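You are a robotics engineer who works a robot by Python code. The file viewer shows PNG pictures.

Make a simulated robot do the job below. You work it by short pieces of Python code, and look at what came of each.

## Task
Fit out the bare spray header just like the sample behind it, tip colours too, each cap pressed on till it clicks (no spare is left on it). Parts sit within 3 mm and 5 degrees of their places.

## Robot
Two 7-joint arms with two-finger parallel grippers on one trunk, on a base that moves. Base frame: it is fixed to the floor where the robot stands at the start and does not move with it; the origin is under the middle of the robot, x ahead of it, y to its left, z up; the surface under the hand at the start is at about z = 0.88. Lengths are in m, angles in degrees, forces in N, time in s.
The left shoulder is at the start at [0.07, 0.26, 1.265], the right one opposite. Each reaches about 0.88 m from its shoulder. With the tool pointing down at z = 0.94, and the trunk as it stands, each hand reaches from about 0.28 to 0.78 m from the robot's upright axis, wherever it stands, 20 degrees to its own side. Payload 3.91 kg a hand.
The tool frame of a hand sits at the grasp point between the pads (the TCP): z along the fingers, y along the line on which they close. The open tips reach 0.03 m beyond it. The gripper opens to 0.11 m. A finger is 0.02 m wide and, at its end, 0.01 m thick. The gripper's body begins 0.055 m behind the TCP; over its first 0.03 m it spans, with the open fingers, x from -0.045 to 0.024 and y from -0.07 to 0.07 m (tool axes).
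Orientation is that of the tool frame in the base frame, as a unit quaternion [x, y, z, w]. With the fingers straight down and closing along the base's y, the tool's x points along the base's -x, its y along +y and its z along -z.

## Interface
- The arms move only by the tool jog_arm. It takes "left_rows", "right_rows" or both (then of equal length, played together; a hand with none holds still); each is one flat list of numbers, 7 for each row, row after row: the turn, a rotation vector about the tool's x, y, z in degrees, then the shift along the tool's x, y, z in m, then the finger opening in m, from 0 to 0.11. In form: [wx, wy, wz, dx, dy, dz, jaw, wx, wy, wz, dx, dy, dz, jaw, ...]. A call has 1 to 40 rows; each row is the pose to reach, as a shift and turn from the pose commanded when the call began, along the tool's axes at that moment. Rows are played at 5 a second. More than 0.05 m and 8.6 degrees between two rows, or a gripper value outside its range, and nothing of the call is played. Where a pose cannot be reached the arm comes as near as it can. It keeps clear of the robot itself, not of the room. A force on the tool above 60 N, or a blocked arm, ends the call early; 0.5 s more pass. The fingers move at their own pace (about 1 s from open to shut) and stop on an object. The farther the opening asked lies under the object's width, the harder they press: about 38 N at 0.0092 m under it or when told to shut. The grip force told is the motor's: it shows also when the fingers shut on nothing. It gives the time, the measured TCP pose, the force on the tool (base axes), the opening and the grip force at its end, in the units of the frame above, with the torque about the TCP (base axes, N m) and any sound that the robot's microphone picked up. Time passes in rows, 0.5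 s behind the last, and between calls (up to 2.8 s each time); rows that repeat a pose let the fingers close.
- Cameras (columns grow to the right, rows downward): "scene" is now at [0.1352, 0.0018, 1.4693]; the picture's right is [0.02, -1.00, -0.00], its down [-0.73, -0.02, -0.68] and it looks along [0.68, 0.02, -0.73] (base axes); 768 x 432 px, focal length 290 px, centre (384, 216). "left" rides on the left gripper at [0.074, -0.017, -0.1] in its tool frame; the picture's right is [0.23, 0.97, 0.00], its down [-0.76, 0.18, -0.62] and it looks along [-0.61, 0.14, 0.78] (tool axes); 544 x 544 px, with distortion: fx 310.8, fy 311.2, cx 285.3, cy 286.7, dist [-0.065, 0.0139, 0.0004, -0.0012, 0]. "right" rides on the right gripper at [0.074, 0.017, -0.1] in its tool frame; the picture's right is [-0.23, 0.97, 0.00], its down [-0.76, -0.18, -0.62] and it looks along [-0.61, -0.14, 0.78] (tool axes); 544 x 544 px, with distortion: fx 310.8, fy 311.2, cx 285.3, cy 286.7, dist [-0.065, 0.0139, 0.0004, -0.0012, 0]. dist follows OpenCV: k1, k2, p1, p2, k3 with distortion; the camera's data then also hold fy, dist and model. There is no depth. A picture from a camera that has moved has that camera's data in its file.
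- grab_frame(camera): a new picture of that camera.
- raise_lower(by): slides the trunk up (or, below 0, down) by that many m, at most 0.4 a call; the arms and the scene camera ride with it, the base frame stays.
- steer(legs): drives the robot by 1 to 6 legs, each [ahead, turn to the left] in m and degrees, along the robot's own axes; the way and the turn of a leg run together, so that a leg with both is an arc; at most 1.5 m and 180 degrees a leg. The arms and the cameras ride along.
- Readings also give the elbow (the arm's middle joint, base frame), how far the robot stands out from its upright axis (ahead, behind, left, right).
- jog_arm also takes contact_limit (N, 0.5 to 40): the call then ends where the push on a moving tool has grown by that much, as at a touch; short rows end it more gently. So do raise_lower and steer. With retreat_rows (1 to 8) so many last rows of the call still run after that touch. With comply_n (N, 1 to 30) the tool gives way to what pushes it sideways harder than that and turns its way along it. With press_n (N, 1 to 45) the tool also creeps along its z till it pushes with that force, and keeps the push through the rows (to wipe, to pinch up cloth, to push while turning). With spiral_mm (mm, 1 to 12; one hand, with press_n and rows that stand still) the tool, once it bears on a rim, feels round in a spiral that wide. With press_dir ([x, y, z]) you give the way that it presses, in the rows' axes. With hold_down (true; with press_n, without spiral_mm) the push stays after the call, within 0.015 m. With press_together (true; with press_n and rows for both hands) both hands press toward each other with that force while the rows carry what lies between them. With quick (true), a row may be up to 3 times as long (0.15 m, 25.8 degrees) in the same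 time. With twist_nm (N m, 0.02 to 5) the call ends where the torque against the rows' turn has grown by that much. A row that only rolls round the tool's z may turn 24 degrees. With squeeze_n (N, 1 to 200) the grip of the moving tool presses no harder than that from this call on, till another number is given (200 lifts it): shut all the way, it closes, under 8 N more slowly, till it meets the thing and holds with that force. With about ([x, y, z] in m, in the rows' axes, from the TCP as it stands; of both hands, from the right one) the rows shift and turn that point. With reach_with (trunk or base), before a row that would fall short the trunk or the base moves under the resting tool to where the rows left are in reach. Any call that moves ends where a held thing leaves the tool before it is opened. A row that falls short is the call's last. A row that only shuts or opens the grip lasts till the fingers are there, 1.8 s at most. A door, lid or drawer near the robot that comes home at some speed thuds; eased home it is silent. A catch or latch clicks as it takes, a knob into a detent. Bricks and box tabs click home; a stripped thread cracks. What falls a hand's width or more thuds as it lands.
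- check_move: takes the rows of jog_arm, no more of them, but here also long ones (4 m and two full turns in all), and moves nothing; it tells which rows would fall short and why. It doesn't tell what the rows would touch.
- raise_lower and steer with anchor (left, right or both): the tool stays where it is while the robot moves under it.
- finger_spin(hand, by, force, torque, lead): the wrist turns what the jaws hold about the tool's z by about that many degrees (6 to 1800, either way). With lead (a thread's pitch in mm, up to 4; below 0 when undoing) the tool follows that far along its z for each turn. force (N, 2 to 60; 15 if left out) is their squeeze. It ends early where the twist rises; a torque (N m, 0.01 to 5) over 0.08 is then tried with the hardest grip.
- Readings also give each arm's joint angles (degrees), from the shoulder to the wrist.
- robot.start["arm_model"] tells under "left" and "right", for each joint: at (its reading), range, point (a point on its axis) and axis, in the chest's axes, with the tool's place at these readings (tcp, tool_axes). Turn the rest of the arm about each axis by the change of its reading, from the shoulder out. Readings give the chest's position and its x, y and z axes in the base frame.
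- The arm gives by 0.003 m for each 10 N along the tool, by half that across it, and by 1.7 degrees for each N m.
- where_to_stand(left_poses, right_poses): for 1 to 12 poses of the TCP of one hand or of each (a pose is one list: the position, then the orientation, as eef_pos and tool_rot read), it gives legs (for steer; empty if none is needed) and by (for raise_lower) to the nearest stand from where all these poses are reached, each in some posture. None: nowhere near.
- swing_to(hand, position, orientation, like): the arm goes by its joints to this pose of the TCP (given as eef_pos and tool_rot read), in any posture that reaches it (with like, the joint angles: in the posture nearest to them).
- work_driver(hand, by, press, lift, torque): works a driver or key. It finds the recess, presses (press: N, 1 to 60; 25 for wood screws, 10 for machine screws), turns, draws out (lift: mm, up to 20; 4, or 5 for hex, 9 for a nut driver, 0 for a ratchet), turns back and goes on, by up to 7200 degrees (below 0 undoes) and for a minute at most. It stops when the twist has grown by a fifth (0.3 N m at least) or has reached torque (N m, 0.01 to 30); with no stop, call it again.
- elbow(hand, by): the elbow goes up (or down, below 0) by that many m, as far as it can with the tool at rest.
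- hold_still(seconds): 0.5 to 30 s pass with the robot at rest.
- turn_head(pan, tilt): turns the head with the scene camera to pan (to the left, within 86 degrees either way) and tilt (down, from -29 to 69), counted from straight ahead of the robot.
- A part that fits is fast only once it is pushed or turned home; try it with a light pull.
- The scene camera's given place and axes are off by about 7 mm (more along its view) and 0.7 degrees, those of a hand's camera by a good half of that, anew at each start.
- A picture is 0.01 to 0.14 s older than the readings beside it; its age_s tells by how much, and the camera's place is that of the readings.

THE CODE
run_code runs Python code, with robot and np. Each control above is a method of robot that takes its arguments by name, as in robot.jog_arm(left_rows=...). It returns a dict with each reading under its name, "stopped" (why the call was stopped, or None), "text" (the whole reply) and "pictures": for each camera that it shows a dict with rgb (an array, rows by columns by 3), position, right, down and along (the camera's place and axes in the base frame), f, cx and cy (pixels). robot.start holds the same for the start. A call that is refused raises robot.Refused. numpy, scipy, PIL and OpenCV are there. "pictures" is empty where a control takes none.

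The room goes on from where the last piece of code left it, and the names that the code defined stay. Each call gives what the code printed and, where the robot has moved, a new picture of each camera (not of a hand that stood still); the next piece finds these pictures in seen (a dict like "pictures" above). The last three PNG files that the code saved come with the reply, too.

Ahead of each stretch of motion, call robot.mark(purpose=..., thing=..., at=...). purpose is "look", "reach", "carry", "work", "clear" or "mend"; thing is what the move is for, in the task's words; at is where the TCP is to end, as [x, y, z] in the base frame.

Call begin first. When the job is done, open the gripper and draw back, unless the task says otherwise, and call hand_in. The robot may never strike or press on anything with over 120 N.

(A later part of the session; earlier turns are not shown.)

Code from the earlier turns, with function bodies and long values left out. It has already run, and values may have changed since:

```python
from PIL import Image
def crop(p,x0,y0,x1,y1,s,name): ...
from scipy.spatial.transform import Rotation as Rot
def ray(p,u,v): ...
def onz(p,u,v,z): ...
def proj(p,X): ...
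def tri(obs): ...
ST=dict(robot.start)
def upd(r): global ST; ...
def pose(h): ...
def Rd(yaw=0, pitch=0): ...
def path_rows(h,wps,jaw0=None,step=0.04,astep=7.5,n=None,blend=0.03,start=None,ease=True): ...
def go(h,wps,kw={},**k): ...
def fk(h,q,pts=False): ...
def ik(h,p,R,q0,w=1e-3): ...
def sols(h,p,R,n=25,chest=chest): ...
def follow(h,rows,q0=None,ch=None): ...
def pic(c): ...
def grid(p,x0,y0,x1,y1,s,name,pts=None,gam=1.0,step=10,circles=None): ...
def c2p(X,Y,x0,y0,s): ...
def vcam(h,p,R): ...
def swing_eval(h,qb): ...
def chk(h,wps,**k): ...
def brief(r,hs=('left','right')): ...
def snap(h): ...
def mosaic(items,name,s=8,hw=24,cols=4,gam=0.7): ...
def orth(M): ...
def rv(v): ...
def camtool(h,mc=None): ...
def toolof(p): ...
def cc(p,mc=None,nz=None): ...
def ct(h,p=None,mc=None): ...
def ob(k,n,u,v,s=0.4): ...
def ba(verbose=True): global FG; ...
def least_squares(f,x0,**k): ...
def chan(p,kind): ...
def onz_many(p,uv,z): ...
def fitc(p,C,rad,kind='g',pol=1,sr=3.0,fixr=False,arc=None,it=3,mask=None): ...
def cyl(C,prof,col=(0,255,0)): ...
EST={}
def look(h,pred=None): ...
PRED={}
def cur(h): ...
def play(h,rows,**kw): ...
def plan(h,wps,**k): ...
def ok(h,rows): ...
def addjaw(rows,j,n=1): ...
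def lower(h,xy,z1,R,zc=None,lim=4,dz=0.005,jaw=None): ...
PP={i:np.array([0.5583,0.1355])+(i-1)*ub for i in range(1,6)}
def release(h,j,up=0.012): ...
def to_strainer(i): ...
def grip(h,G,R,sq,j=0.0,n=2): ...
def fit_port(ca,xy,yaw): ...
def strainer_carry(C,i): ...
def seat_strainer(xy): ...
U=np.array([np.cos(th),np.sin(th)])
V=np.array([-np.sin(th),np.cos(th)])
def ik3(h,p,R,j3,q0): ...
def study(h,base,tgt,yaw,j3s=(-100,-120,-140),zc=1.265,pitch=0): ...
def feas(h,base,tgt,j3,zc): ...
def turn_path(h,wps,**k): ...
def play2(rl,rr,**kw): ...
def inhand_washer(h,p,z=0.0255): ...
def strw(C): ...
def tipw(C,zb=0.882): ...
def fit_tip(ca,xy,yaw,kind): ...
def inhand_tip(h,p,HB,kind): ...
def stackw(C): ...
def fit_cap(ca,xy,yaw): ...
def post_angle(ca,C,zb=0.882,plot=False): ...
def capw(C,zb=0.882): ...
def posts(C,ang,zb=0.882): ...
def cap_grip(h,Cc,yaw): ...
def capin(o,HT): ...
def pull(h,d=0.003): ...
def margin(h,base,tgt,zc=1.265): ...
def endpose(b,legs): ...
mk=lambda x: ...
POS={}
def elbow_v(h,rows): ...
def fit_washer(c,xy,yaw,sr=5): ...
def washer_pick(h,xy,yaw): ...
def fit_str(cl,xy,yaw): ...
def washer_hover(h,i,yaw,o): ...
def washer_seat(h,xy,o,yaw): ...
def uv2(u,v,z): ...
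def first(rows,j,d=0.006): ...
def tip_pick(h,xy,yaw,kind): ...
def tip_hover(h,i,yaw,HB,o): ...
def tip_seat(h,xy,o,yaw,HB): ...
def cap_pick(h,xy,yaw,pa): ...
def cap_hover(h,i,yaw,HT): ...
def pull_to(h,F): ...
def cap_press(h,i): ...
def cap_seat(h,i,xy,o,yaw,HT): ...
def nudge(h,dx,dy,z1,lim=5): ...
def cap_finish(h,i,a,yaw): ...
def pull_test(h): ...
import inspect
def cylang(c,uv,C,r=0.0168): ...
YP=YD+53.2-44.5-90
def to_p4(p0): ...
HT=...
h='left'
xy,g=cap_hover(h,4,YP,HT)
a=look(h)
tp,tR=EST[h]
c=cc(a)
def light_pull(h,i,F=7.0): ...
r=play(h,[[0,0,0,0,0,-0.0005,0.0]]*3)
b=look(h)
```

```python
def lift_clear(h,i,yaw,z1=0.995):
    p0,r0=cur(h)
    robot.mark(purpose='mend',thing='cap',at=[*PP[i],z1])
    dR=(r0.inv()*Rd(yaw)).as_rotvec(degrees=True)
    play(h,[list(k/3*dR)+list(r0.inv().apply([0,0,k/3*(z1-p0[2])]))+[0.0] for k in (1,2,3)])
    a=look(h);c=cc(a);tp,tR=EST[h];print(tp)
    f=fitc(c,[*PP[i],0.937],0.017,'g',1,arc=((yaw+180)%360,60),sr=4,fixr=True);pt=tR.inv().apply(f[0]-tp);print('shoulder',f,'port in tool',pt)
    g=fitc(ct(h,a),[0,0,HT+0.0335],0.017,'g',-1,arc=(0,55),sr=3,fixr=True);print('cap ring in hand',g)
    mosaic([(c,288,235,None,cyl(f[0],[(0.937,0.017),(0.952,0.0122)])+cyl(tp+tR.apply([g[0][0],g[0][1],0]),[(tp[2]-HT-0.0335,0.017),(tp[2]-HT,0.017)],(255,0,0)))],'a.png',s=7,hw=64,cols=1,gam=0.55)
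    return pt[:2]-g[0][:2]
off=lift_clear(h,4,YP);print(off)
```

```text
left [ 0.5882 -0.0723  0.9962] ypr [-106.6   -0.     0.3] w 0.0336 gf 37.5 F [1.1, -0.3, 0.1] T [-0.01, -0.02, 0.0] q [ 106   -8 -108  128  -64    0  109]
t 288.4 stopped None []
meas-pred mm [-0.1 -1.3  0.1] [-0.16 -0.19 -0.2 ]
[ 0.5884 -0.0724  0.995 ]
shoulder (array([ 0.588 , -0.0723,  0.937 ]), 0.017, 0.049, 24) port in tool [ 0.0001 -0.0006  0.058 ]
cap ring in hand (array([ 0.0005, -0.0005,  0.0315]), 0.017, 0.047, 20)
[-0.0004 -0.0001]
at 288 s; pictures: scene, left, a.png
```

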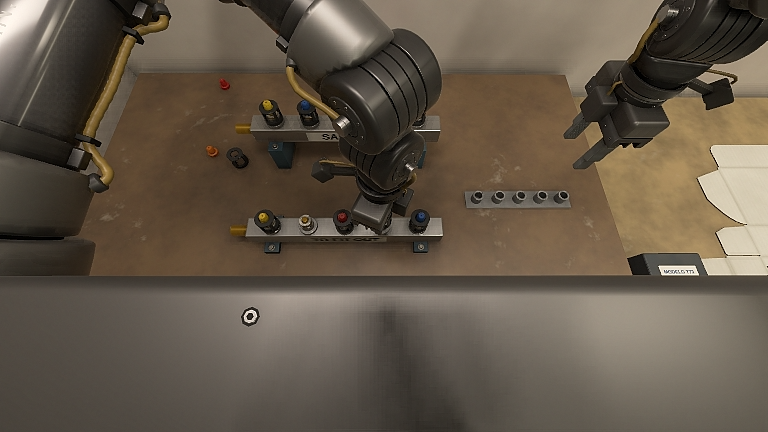

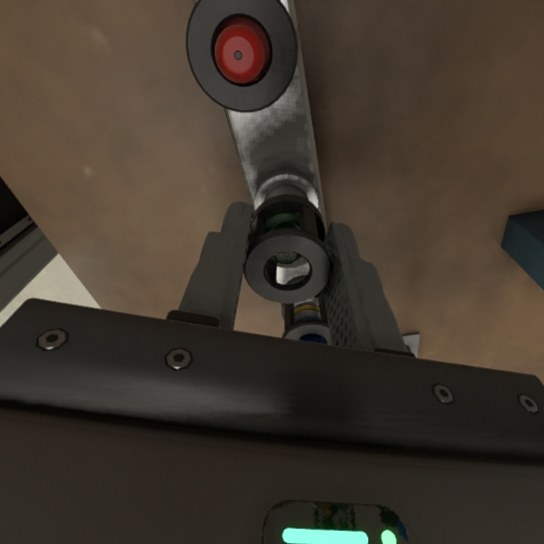

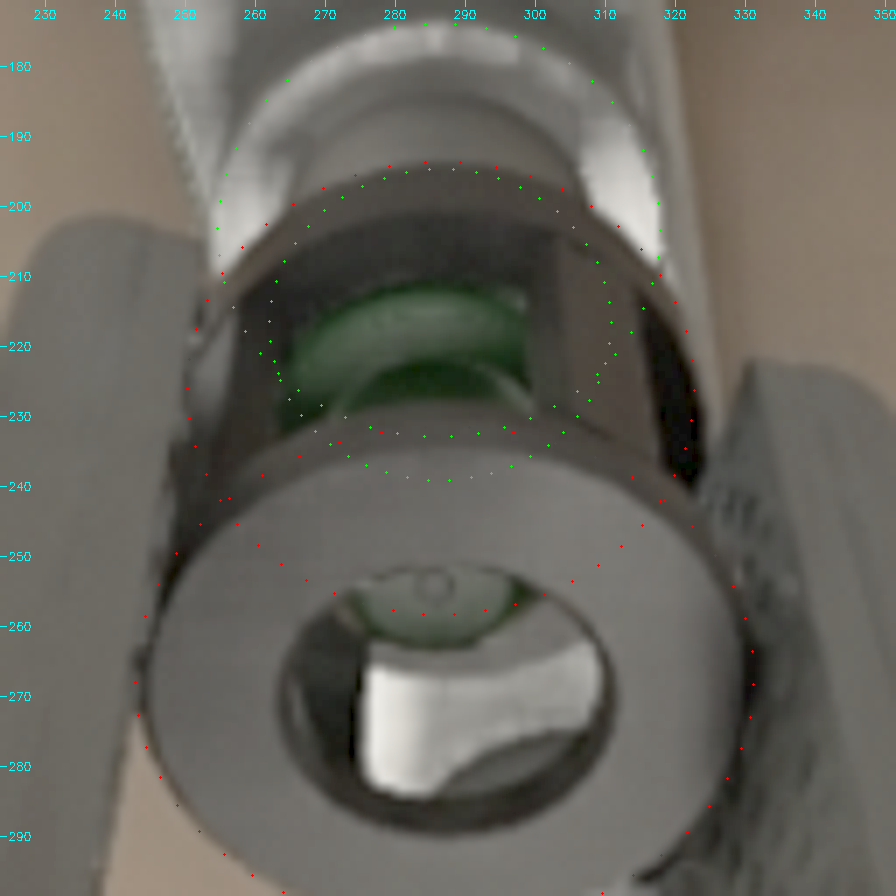

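```python
robot.mark(purpose='mend',thing='cap',at=[*PP[4],0.974])
p0=cur(h)[0]
rows=[[0,0,0,0,0,z,0.0] for z in np.linspace(0,p0[2]-0.966,8)[1:]]
r=play(h,rows,contact_limit=12);a=look(h);print('z',EST[h][0][2])
mosaic([(cc(a),288,240)],'a.png',s=7,hw=64,cols=1,gam=0.55)
```

```text
left [ 0.5888 -0.071   0.9751] ypr [-106.6   -0.     0.3] w 0.0336 gf 37.6 F [0.4, 1.8, -0.5] T [0.03, -0.04, -0.03] q [ 103   -9 -110  127  -64   -2  108]
t 290.4 stopped stopped in row 7 (left hand): the force on the tool changed by as much as was asked; the commanded pose now lies on the row's line, as far along as the tool got ['heard: snap', "stopped in row 7 (left hand): the force on the tool changed by as much as was asked; the commanded pose now lies on the row's line, as far along as the tool got"]
z 0.9744920745822522
at 290 s; pictures: scene, left, a.png
```

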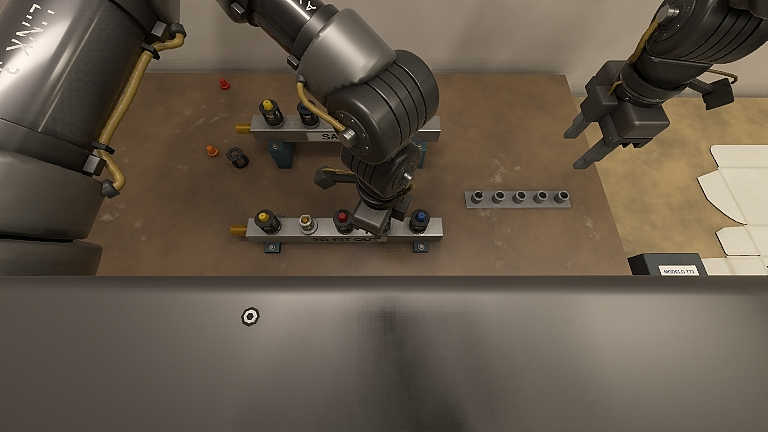

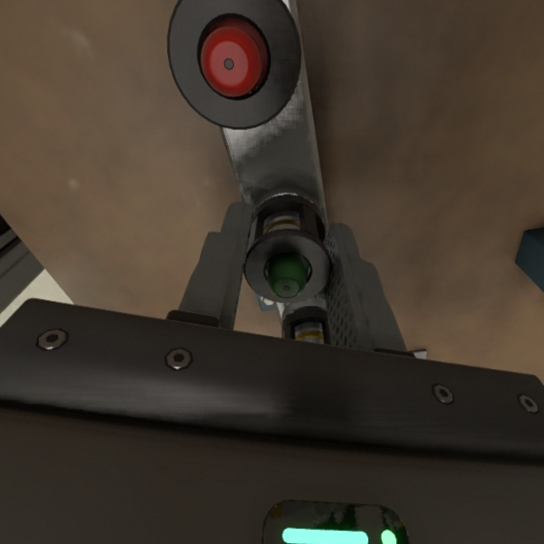

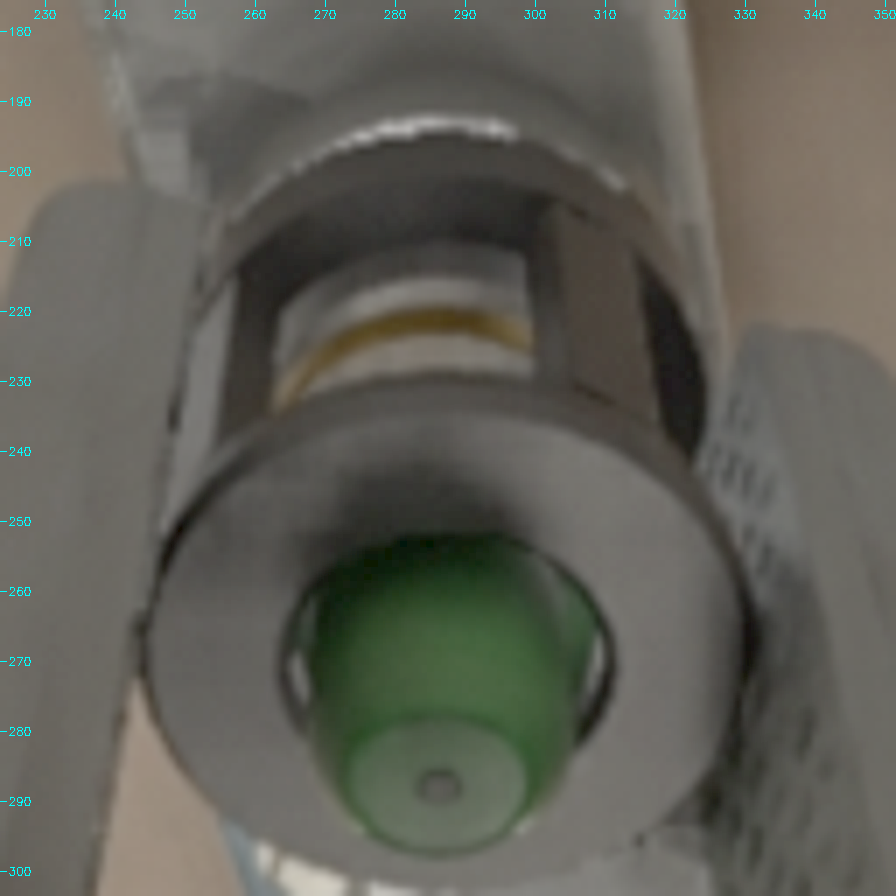

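```python
robot.mark(purpose='work',thing='cap',at=[*PP[4],0.975])
r=play(h,[[0,0,0,0,0,-0.001,0.0]]+[[0,0,0,0,0,-0.002,0.0]]*3);PRED[h]=None;EST[h]=None
if 'pop' not in r['text']:
    d=(9.5+ST['left_wrist_force'][2])/2900.
    r=play(h,[[0,0,0,0,0,-d,0.0]]*3);PRED[h]=None;EST[h]=None
b=look(h);print(EST[h][0])
mosaic([(cc(a),288,240),(cc(b),288,240)],'a.png',s=7,hw=64,cols=2,gam=0.55)
```

```text
left [ 0.5889 -0.071   0.9751] ypr [-106.6   -0.1    0.1] w 0.0336 gf 37.6 F [-2.1, 0.4, -5.9] T [-0.01, 0.01, -0.04] q [ 103   -8 -110  127  -64   -2  108]
t 291.2 stopped None []
left [ 0.5882 -0.0707  0.9776] ypr [-106.6   -0.     0.3] w 0.0336 gf 37.7 F [0.1, 0.4, 0.5] T [0.01, -0.01, 0.01] q [ 104   -8 -110  127  -64   -2  108]
t 291.9 stopped None ['heard: pop']
[ 0.5881 -0.0709  0.9773]
at 292 s; pictures: scene, left, a.png
```

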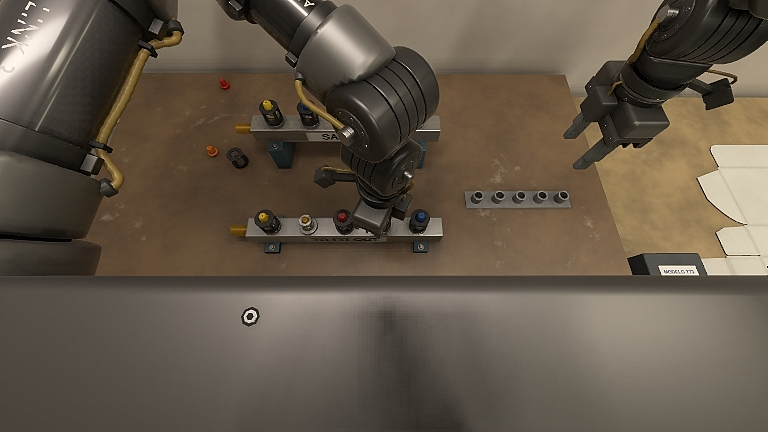

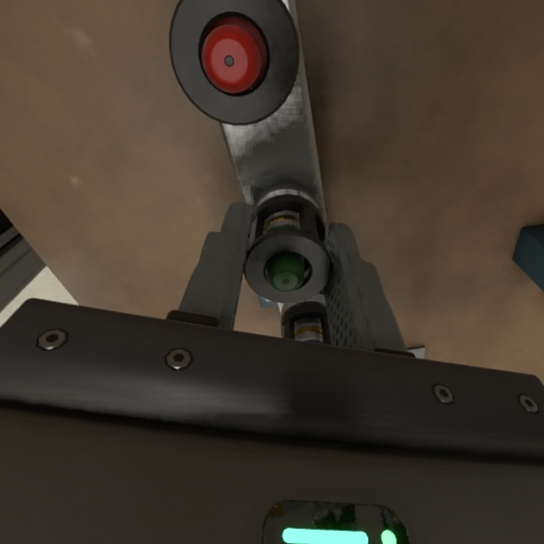

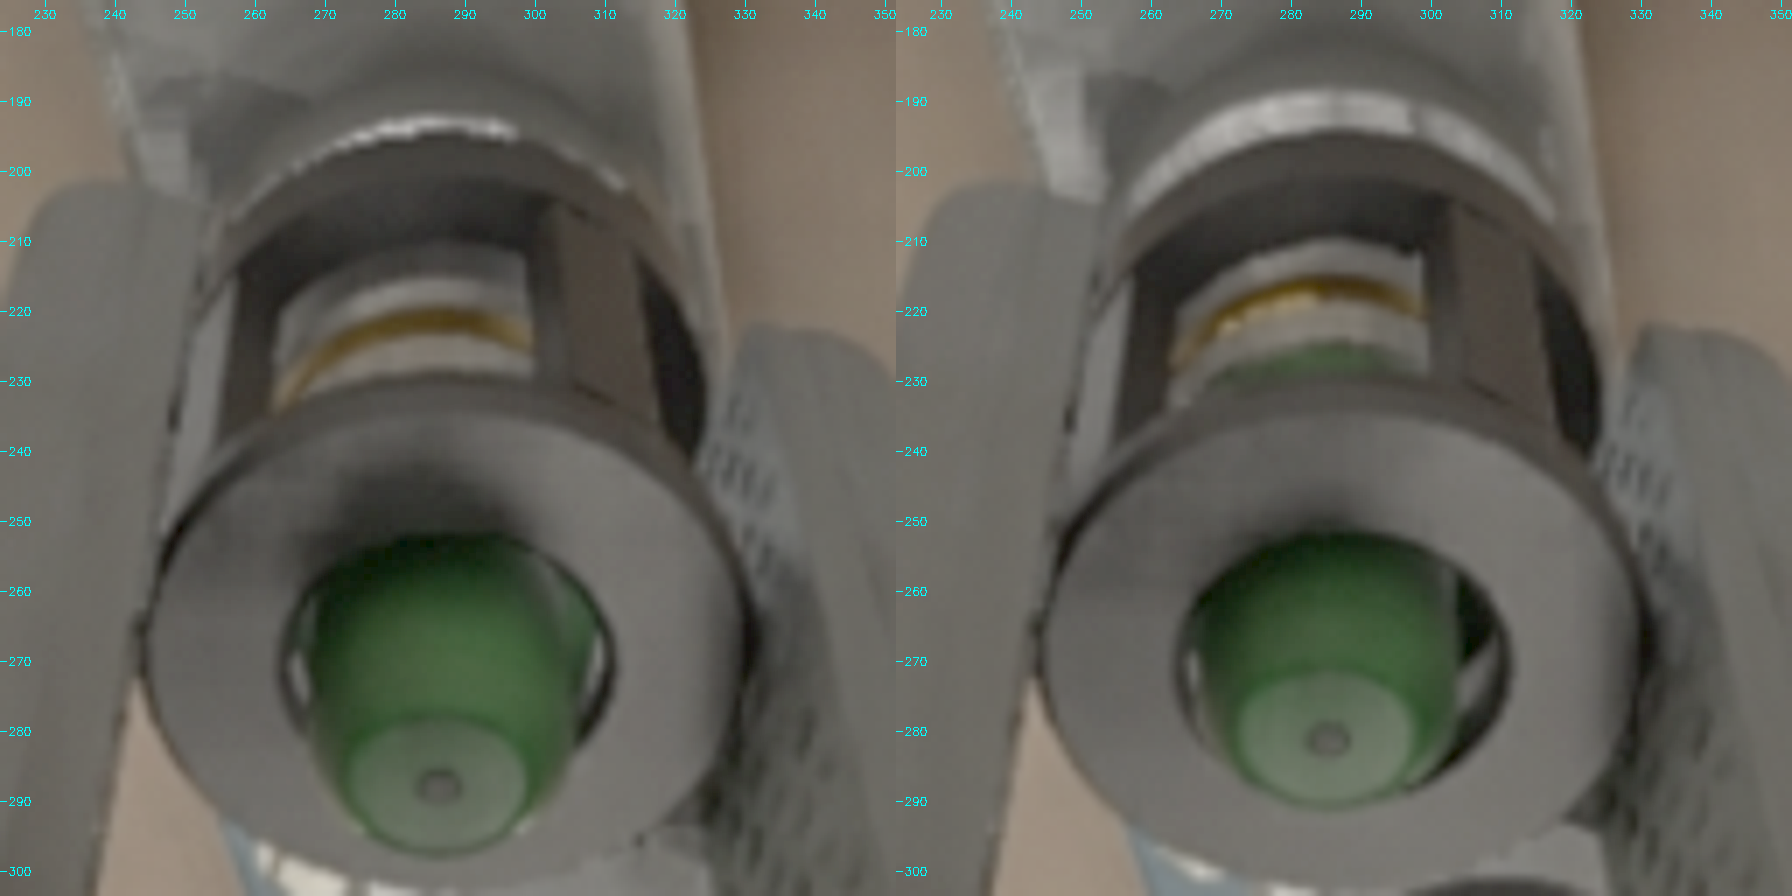

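```python
off=lift_clear(h,4,YP);print(off)
dx,dy=(off+[0.0003,0]) if np.linalg.norm(off+[0.0003,0])>0.0004 else (0,0)
assert np.hypot(dx,dy)<0.0015
robot.mark(purpose='mend',thing='cap',at=[*PP[4],0.974])
p0=cur(h)[0]
rows=[[0,0,0,dx,dy,z,0.0] for z in np.linspace(0,p0[2]-0.966,8)[1:]]
r=play(h,rows,contact_limit=12);a=look(h);print('z',EST[h][0][2])
held=False
if 'snap' in r['text'] and 'pop' not in r['text']:
    held=light_pull(h,4,4.5)
print('held',held)
b=look(h)
mosaic([(cc(a),288,240),(cc(b),288,240)],'a.png',s=7,hw=64,cols=2,gam=0.55)
```

```text
left [ 0.5878 -0.0724  0.9961] ypr [-106.6    0.3    0. ] w 0.0336 gf 38.0 F [0.3, -0.9, -0.4] T [0.01, 0.03, -0.01] q [ 106   -8 -108  128  -65    1  109]
t 293.0 stopped None []
meas-pred mm [-0.6 -1.4  0.8] [ 0.22 -0.07 -0.25]
[ 0.5877 -0.0717  0.9955]
shoulder (array([ 0.588 , -0.0715,  0.937 ]), 0.017, 0.059, 24) port in tool [0.     0.0002 0.0585]
cap ring in hand (array([ 0.0005, -0.0005,  0.0315]), 0.017, 0.049, 17)
[-0.0005  0.0007]
left [ 0.5888 -0.071   0.9737] ypr [-106.6    0.1    0.1] w 0.0336 gf 38.0 F [-0.7, 2.8, -1.0] T [-0.2, -0.03, -0.09] q [ 103   -9 -110  127  -65   -2  108]
t 295.0 stopped stopped in row 7 (left hand): the force on the tool changed by as much as was asked; the commanded pose now lies on the row's line, as far along as the tool got ['heard: snap', "stopped in row 7 (left hand): the force on the tool changed by as much as was asked; the commanded pose now lies on the row's line, as far along as the tool got"]
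z 0.9735870615794133
left [ 0.5888 -0.071   0.9736] ypr [-106.6    0.3    0. ] w 0.0336 gf 37.9 F [-0.9, 3.6, -2.7] T [-0.33, -0.04, -0.02] q [ 103   -9 -110  127  -65   -2  108]
t 295.8 stopped None []
held True
at 296 s; pictures: scene, left, a.png
```

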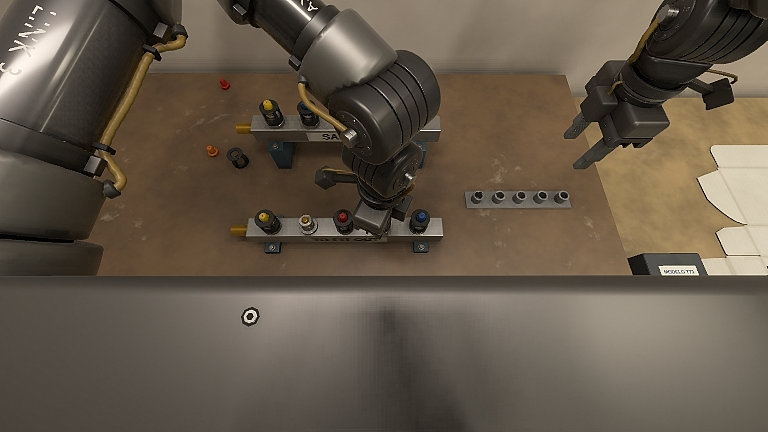

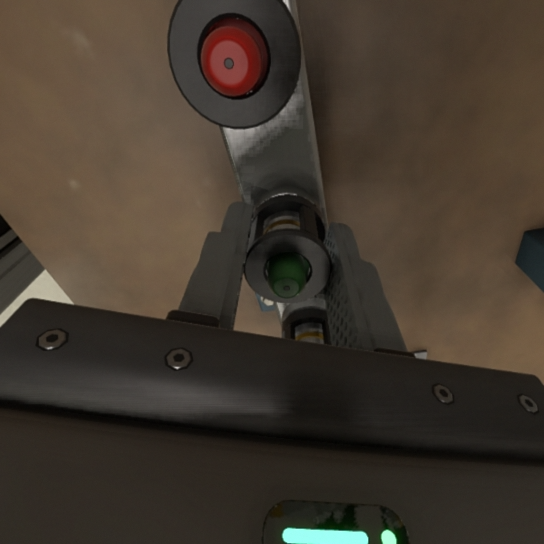

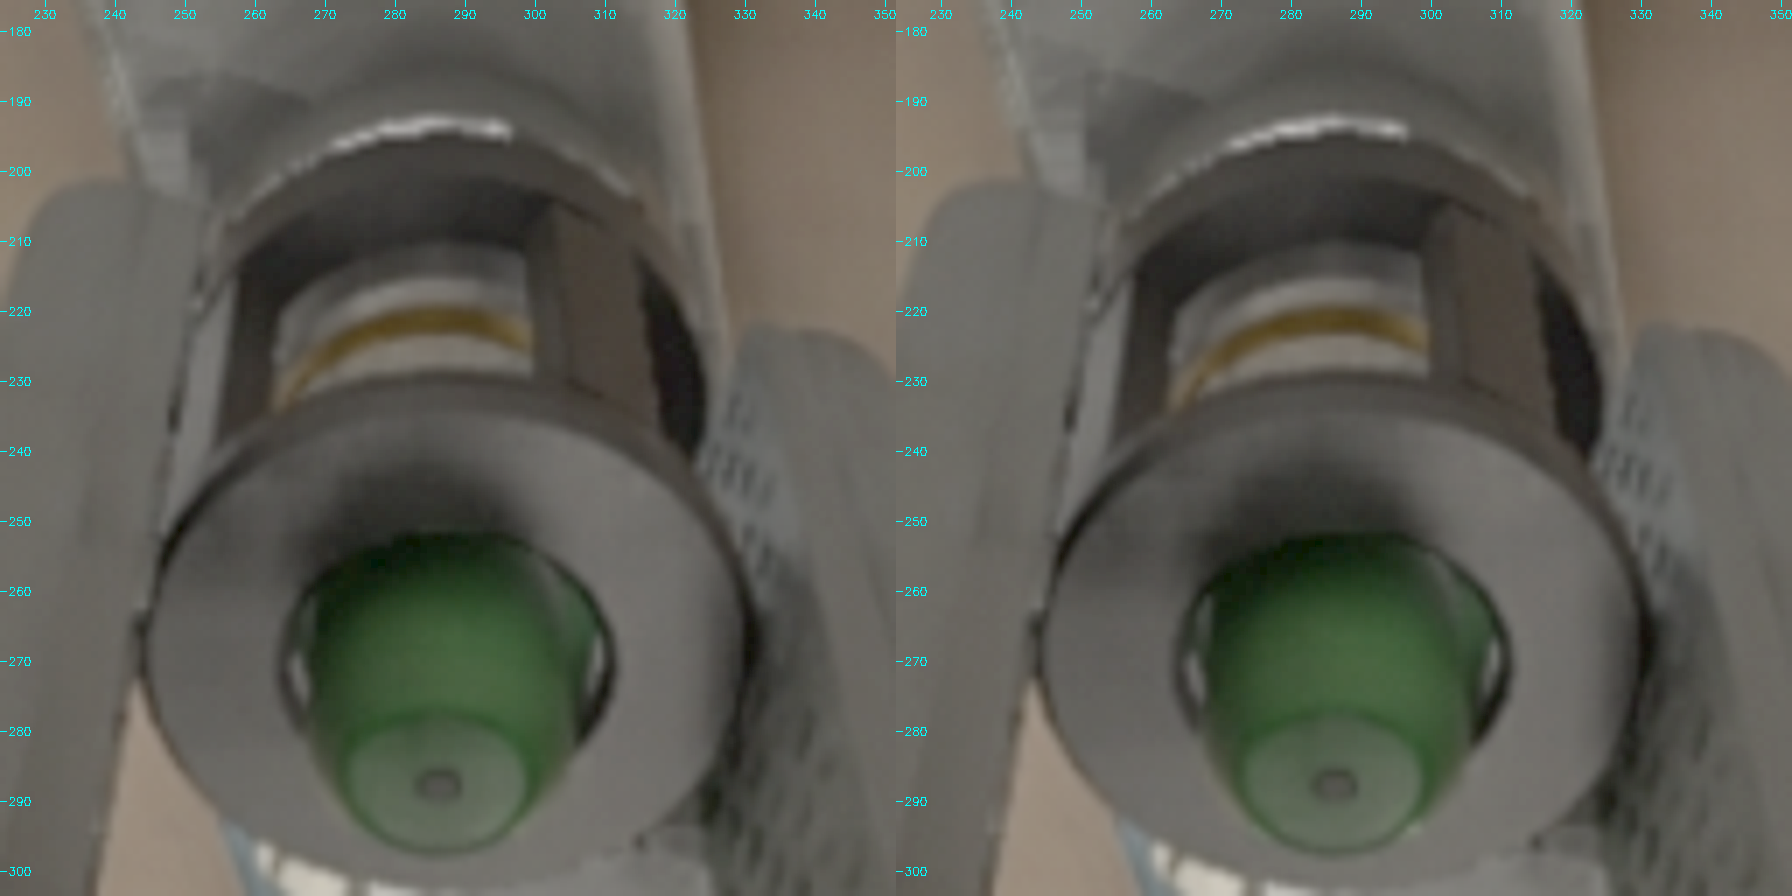

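```python
release('left',0.046);b=look('left');P4done=b
s=snap('scene');s['rgb']=np.mean([pic('scene')['rgb'].astype(float) for i in range(4)],0).astype(np.uint8)
try: sc=cc(s)
except Exception as e: print(e);sc=s
def boxpts(hh):
    tp,tR=pose(hh);return [tp+tR.apply([x,y,z]) for x in (-0.045,0.024) for y in (-0.07,0.07) for z in (-0.055,-0.085)]
grid(sc,540,20,760,190,6,'a.png',pts=boxpts('right'),gam=0.6)
grid(sc,195,70,335,185,10,'b.png',gam=0.7,circles=capw(POS['cB'][:2]),pts=[[0.746,0.24,0.975],[0.733,0.20,0.99]])
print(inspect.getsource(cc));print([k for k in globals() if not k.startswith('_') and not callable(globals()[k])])
```

```text
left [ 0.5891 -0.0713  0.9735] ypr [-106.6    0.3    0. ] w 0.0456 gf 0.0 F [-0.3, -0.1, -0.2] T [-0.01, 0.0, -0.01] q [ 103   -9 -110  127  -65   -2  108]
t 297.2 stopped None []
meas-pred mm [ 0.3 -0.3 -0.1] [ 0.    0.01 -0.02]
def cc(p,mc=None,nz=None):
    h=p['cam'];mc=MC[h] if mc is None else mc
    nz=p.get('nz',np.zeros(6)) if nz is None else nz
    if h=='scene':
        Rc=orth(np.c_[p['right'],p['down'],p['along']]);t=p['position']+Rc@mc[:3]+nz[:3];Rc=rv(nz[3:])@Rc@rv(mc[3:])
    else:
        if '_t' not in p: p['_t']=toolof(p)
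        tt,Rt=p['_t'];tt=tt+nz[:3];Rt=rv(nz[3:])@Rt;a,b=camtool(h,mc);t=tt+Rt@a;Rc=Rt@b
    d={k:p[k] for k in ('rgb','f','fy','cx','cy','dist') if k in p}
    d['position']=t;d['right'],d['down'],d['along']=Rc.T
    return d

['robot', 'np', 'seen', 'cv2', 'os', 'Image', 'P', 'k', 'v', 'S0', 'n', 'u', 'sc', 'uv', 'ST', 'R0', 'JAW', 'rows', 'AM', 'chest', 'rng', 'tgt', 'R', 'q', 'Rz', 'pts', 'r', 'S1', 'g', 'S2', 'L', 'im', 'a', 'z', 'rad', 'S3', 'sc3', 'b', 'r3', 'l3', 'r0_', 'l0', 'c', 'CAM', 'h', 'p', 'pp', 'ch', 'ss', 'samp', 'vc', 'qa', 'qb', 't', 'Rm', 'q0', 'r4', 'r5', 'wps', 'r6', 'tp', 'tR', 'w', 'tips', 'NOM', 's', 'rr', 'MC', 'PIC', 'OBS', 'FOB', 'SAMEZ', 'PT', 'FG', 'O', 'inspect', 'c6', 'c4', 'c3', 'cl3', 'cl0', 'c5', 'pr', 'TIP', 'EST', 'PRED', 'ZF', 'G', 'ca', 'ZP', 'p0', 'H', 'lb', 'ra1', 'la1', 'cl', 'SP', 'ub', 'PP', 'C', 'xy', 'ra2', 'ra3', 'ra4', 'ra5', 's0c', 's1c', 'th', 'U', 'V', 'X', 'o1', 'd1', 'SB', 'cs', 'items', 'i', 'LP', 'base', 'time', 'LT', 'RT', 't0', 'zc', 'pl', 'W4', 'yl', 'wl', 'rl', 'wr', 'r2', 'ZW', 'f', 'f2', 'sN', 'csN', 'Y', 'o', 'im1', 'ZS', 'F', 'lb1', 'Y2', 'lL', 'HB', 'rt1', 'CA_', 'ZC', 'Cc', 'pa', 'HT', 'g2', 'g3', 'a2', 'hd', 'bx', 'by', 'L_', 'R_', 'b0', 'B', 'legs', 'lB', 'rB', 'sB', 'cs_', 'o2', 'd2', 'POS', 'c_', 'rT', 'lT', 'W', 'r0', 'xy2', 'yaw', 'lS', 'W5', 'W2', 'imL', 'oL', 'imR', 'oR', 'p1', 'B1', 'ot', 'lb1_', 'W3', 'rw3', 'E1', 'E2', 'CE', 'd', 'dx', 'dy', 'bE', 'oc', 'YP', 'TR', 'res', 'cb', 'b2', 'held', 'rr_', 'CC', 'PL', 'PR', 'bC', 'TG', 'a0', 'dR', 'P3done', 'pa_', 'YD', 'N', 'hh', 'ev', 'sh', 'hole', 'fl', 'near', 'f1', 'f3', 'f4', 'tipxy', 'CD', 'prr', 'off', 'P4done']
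at 297 s; pictures: scene, left, a.png, b.png
```

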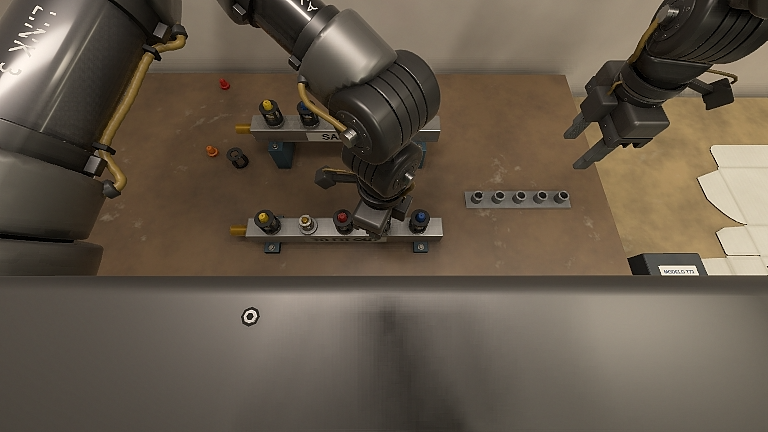

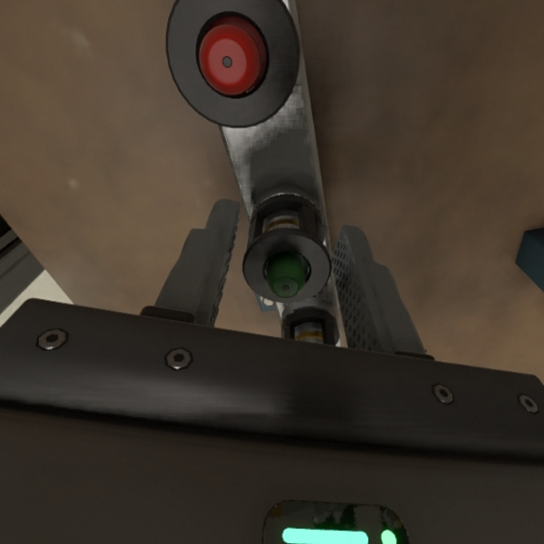

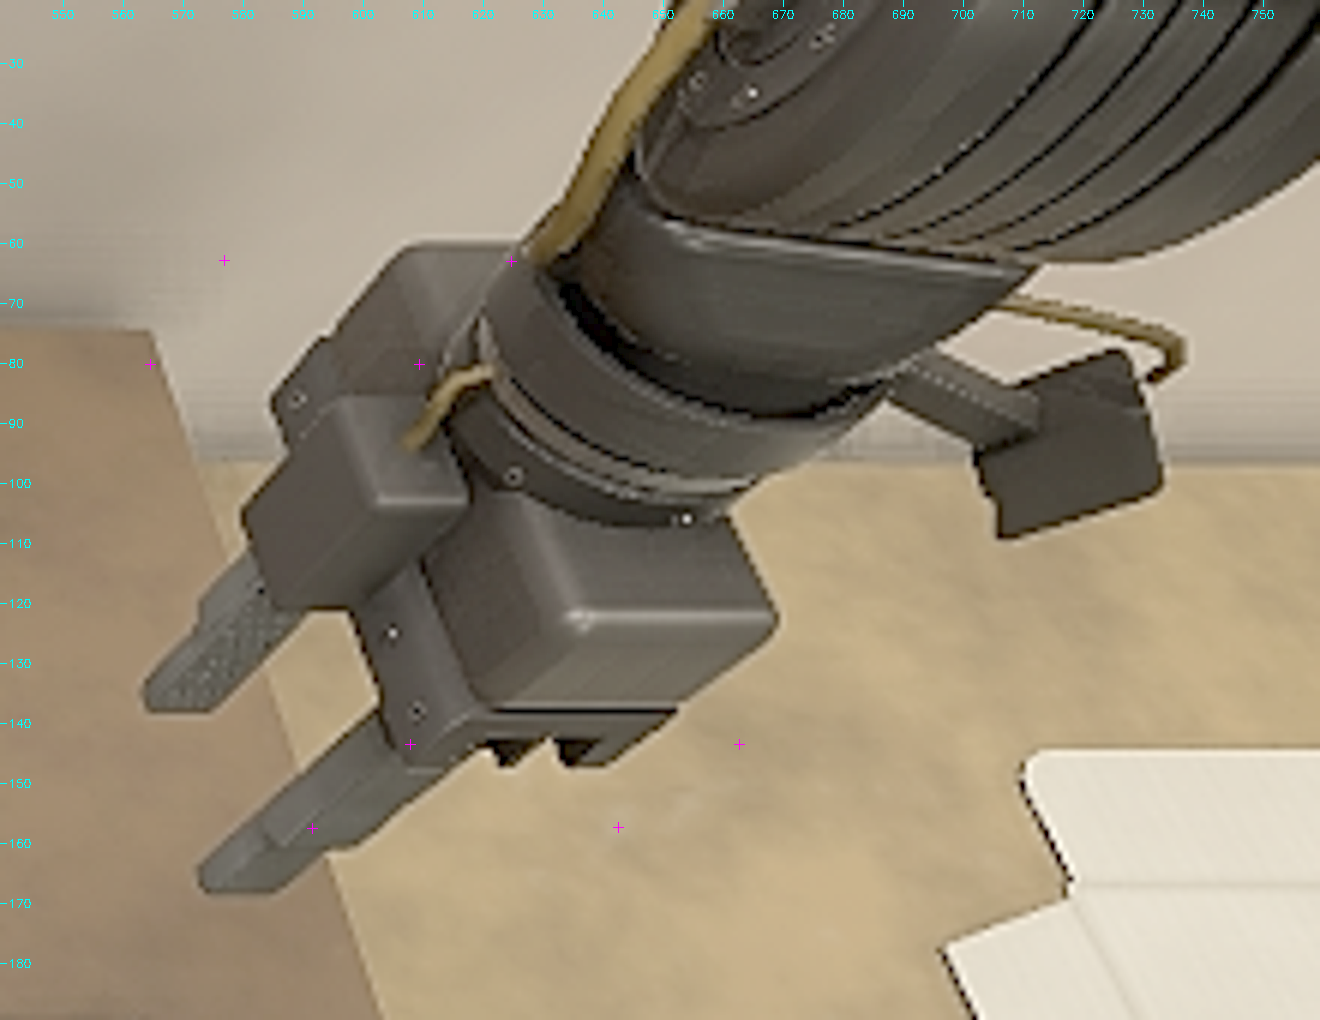

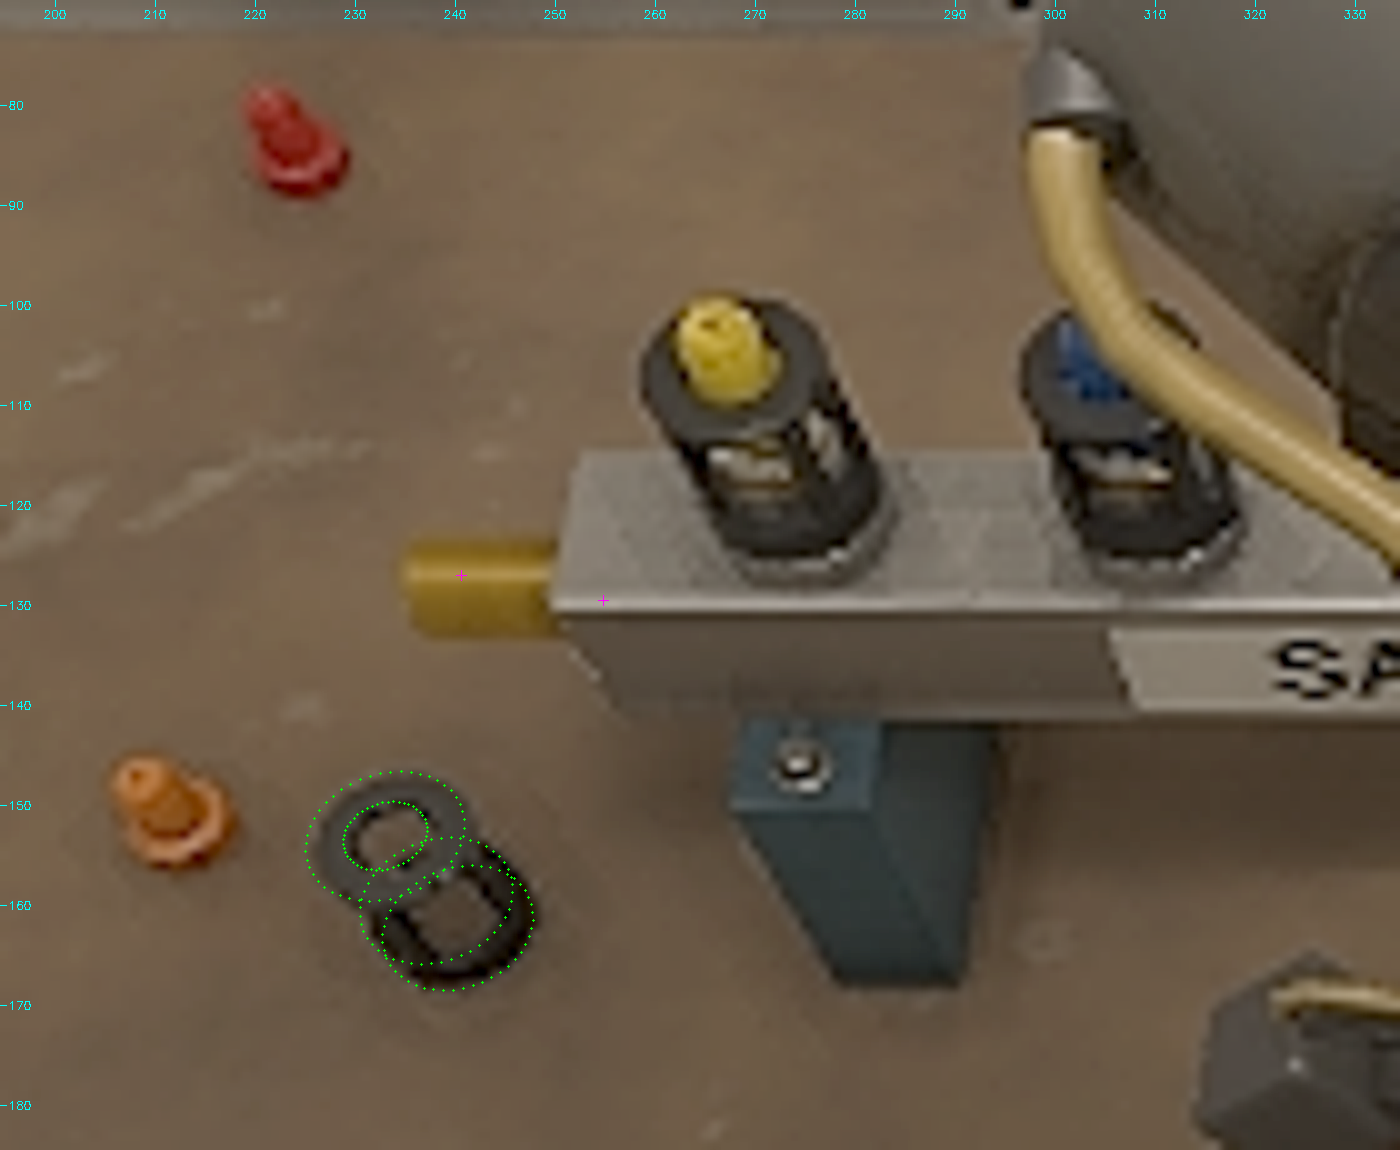

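```python
def onu(c,px,py,u_):
    o_,d=ray(c,px,py);t=(u_-o_[:2]@U)/(d[:2]@U);p=o_+t*d;return np.round([p[:2]@U,p[:2]@V,p[2]],4)
def uvz(p): return np.round([p[:2]@U,p[:2]@V,p[2]],4)
print('cB',uvz(onz(sc,233.6,152.7,0.918)),uvz(np.r_[POS['cB'][:2],0.918]),'orange',uvz(onz(sc,213,152,0.884)))
print('sample p1 cap top',onu(sc,268,106.5,0.772),'tip',onu(sc,266,102,0.772),'base',onu(sc,275,122,0.772))
print('inlet end',onu(sc,236.5,128.3,0.772),'top edge',onu(sc,235.5,123.6,0.772),'bottom',onu(sc,238,133.2,0.772))
for z in (0.98,0.985,0.99): print('bar corners',uvz(onz(sc,249.7,130.5,z)),uvz(onz(sc,252.8,114.6,z)))
print('header inlet',onu(sc,231.3,231,0.572))
tp,tR=pose('right')
def tl(px,py,z=None,y=None,x=None):
    o_,d=ray(sc,px,py);o_=tR.inv().apply(o_-tp);d=tR.inv().apply(d)
    k,val=(2,z) if z is not None else (1,y) if y is not None else (0,x)
    return np.round(o_+d*(val-o_[k])/d[k],4)
print('finger tips',tl(573,166,z=0.03),tl(585,168,z=0.03),tl(563,136,z=0.03))
print('rail',tl(607,147,z=-0.055),tl(640,147,z=-0.055),tl(584,87,z=-0.055))
for y in (0.05,0.055,0.06): print('body top',tl(636,122,y=y),tl(669,122,y=y),tl(619,137,y=y))
for x in (-0.045,): print('motor',tl(602,103,x=x),tl(597,86,x=x),tl(580,105,x=x),tl(586,120,x=x))
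print('cam',tl(706,109,y=0.035),tl(733,101,y=0.035),tl(727,78,y=0.0),tl(702,95,y=0.0))
```

```text
cB [0.7499 0.1676 0.918 ] [0.749  0.1687 0.918 ] orange [0.7758 0.2361 0.884 ]
sample p1 cap top [0.772  0.0548 1.0331] tip [0.772  0.0545 1.0443] base [0.772  0.0558 0.991 ]
inlet end [0.772  0.141  0.9719] top edge [0.772  0.1365 0.9861] bottom [0.772  0.1449 0.9564]
bar corners [0.7598 0.1086 0.98  ] [0.8006 0.1091 0.98  ]
bar corners [0.7557 0.1058 0.985 ] [0.7961 0.1064 0.985 ]
bar corners [0.7516 0.103  0.99  ] [0.7916 0.1036 0.99  ]
header inlet [0.572  0.1445 0.904 ]
finger tips [-0.0061  0.0283  0.03  ] [0.0129 0.0322 0.03  ] [-0.0072 -0.033   0.03  ]
rail [-0.0188  0.0529 -0.055 ] [ 0.0266  0.0531 -0.055 ] [-0.0192 -0.0561 -0.055 ]
body top [-0.0155  0.05   -0.1007] [ 0.0253  0.05   -0.1007] [-0.0147  0.05   -0.0724]
body top [-0.0221  0.055  -0.1065] [ 0.0179  0.055  -0.1064] [-0.0212  0.055  -0.0787]
body top [-0.0286  0.06   -0.1122] [ 0.0105  0.06   -0.1122] [-0.0278  0.06   -0.085 ]
motor [-0.045   0.017  -0.0977] [-0.045  -0.0094 -0.1001] [-0.045  -0.0105 -0.0658] [-0.045   0.0169 -0.0667]
cam [ 0.072   0.035  -0.1064] [ 0.0909  0.035  -0.1194] [ 0.0986  0.     -0.1212] [ 0.0953  0.     -0.0944]
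at 297 s; pictures: none, as the robot has not moved
```

```python
B2=POS['b2'][:2];print(uvz(np.r_[B2,0.9]))
def seqA(p_start,dz,YT=272):
    Z=np.array([0,0,dz])
    go=[(uv2(0.66,-0.06,1.10)-Z,Rd(240),0.04),(uv2(0.78,0.06,1.105)-Z,Rd(205),0.03),(np.r_[B2,1.08]-Z,Rd(188),0.028),(np.r_[B2,0.92]-Z,Rd(188),0.028)]
    back=[(np.r_[B2,1.10]-Z,Rd(188),0.0),(uv2(0.68,0.02,1.105)-Z,Rd(240),0.0),(np.r_[PP[2],1.05]-Z,Rd(YT),0.0),(np.r_[PP[2],0.974]-Z,Rd(YT),0.0)]
    return go,back
for dz in (0.05,0.07,0.09,0.11):
    go,back=seqA(None,dz)
    rows=plan('left',go+back,n=40,blend=0.02)
    print(dz,robot.check_move(left_rows=list(map(float,rows.ravel())))['text'][:230],elbow_v('left',rows).max())
```

```text
[0.865  0.0842 0.9   ]
0.05 every row is in reach 0.25
0.07 every row is in reach 0.247
0.09 every row is in reach 0.243
0.11 every row is in reach 0.239
at 297 s; pictures: scene
```

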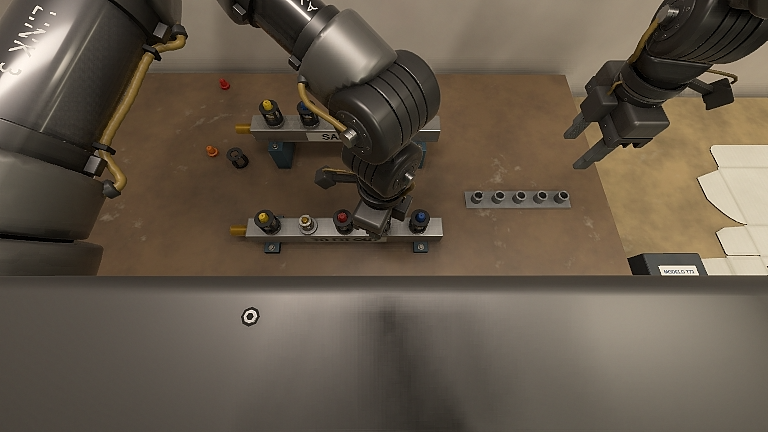

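```python
print([ (j['range']) for j in robot.start['arm_model']['left']['joints']] if 'joints' in robot.start['arm_model']['left'] else robot.start['arm_model']['left'].keys())
def joints(hh,rows):
    p0,r0=cur(hh); q=np.array(ST[hh+'_joint angles'],float)
    ch=np.array(ST['chest position']); CA=Rot.from_matrix(np.array(ST['chest axes']).T);out=[]
    for r in rows:
        p=p0+r0.apply(r[3:6]);R=r0*Rot.from_rotvec(r[:3],degrees=True)
        q,e=ik(hh,CA.inv().apply(p-ch),CA.inv()*R,q,w=0.02);J=fk(hh,q,True)[2]
        out.append(np.r_[q,uvz(CA.apply(J[3])+ch)*100,uvz(CA.apply(J[5])+ch)*100,uvz(p)*100])
    return np.round(out).astype(int)
go,back=seqA(None,0.09)
print(joints('left',plan('left',go+back,n=40,blend=0.02))[::2])
```

```text
dict_keys(['at', 'range', 'point', 'axis', 'slides', 'tcp', 'tool_axes'])
[[ 104   -6 -110  127  -65   -2  104   70    3  135   58  -14  117   58  -14   98]
 [ 106    4 -112  127  -64    1   87   70   10  136   63  -10  119   63  -10  100]
 [ 109   14 -114  125  -64    4   68   69   16  138   67   -5  120   67   -5  101]
 [ 110   20 -118  119  -63    7   43   68   20  138   71   -1  120   71   -1  101]
 [ 111   25 -122  111  -62   10   19   67   23  138   75    3  120   75    3  101]
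 [ 111   25 -126  100  -60   14   -5   67   24  138   80    7  120   81    7  101]
 [ 108   21 -132   84  -56   20  -26   69   21  136   86    8  117   86    8   98]
 [ 100   19 -133   79  -52   17  -28   70   20  131   86    8  111   86    8   92]
 [  93   17 -135   73  -48   14  -30   70   19  126   86    8  105   86    8   86]
 [  94   18 -134   74  -49   15  -29   70   19  128   86    8  106   86    8   87]
 [ 102   20 -133   80  -53   17  -28   70   21  132   86    8  113   86    8   94]
 [ 109   21 -131   84  -58   21  -27   68   21  137   86    8  119   86    8  100]
 [ 111   24 -127   95  -60   17   -9   68   23  138   82    7  120   83    7  101]
 [ 111   26 -124  106  -62   12   11   67   24  138   78    6  120   78    6  101]
 [ 111   26 -121  116  -63    8   33   67   24  138   74    4  120   74    4  101]
 [ 111   25 -119  125  -63    5   55   67   24  138   69    2  120   69    2  101]
 [ 109   22 -118  133  -63   -1   78   68   22  137   65    1  119   65    1  100]
 [ 106   17 -119  139  -62   -8  100   70   18  136   61    0  117   61    0   98]
 [ 101   10 -122  142  -62  -15  119   71   14  133   57   -2  114   57   -2   95]
 [  93   10 -126  136  -62  -23  114   71   14  127   57   -2  108   57   -2   89]]
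at 297 s; pictures: none, as the robot has not moved
```

```python
print(robot.start['arm_model']['left']['range'])
for dz in (0.07,0.11,0.13):
    go,back=seqA(None,dz)
    J=joints('left',plan('left',go+back,n=40,blend=0.02));print(dz,J[:,:7].min(0),J[:,:7].max(0),'\n',J[-6:])
```

```text
[[-66.0, 170.0], [-23.0, 147.0], [-147.0, 147.0], [2.0, 144.0], [-84.0, 84.0], [-115.0, 115.0], [-172.0, 172.0]]
0.07 [  93   -6 -138   73  -65  -22  -30] [ 114   27 -110  143  -45   22  118] 
 [[ 108   18 -117  140  -63   -4  101   69   19  137   61    0  119   61    0  100]
 [ 108   13 -120  143  -60   -8  113   70   16  137   59   -1  118   59   -1   99]
 [ 114    4 -133  143  -45  -14  118   69   10  140   57   -2  116   57   -2   97]
 [ 108    3 -136  141  -45  -19  116   70   10  137   57   -2  113   57   -2   94]
 [ 104    2 -138  138  -45  -21  115   71   10  134   57   -2  110   57   -2   91]
 [ 102    2 -138  137  -45  -22  114   71   10  133   57   -2  109   57   -2   90]]
0.11 [  89   -6 -136   69  -65  -26  -30] [ 109   25 -111  140  -45   20  117] 
 [[ 103   16 -122  138  -61  -11   99   70   18  134   61    0  115   61    0   96]
 [ 102   12 -122  140  -61  -14  110   71   16  133   59   -1  114   59   -1   95]
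 [  98   10 -124  140  -62  -18  117   71   14  131   57   -2  112   57   -2   93]
 [  93    9 -126  137  -61  -22  114   71   14  127   57   -2  109   57   -2   90]
 [  90   10 -128  133  -61  -25  111   71   14  125   57   -2  106   57   -2   87]
 [  89   10 -128  132  -60  -26  110   71   14  124   57   -2  105   57   -2   86]]
0.13 [  86   -6 -138   66  -65  -28  -31] [ 107   25 -111  138  -43   19  115] 
 [[ 101   15 -123  136  -61  -13   97   70   17  132   61    0  113   61    0   94]
 [  99   12 -124  138  -61  -17  109   71   15  131   59   -1  112   59   -1   93]
 [  95    9 -126  138  -61  -21  115   71   14  129   57   -2  110   57   -2   91]
 [  91    9 -128  134  -60  -25  112   71   14  125   57   -2  107   57   -2   88]
 [  87   10 -129  131  -59  -27  109   71   14  123   57   -2  104   57   -2   85]
 [  86   10 -130  129  -59  -28  107   71   14  122   57   -2  103   57   -2   84]]
at 297 s; pictures: none, as the robot has not moved
```

```python
ims=[]
for nm in ('S0','S1','S2','sN','sB'):
    v_=globals()[nm]
    if isinstance(v_,dict) and 'rgb' not in v_: v_=v_.get('scene')
    if v_ is not None and v_['rgb'].shape[1]==768: ims.append(v_['rgb']);print(nm,np.round(v_['position'],3),np.round(v_['along'],2))
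while len(ims)<4: ims.append(np.zeros_like(ims[0]))
Image.fromarray(np.vstack([np.hstack(ims[:2]),np.hstack(ims[2:4])])).save('a.png')
print({k:v for k,v in ST.items() if 'elbow' in k})
```

```text
S0 [0.135 0.002 1.469] [ 0.68  0.02 -0.73]
S1 [0.135 0.002 1.47 ] [ 0.68  0.01 -0.73]
S2 [ 0.112 -0.     1.444] [ 0.39 -0.   -0.92]
sN [0.231 0.    1.445] [ 0.39 -0.   -0.92]
sB [ 0.394 -0.102  1.445] [ 0.39  0.06 -0.92]
{'left_elbow': [0.6862, 0.114, 1.3426], 'right_elbow': [0.653, -0.6, 1.4024]}
at 297 s; pictures: a.png
```

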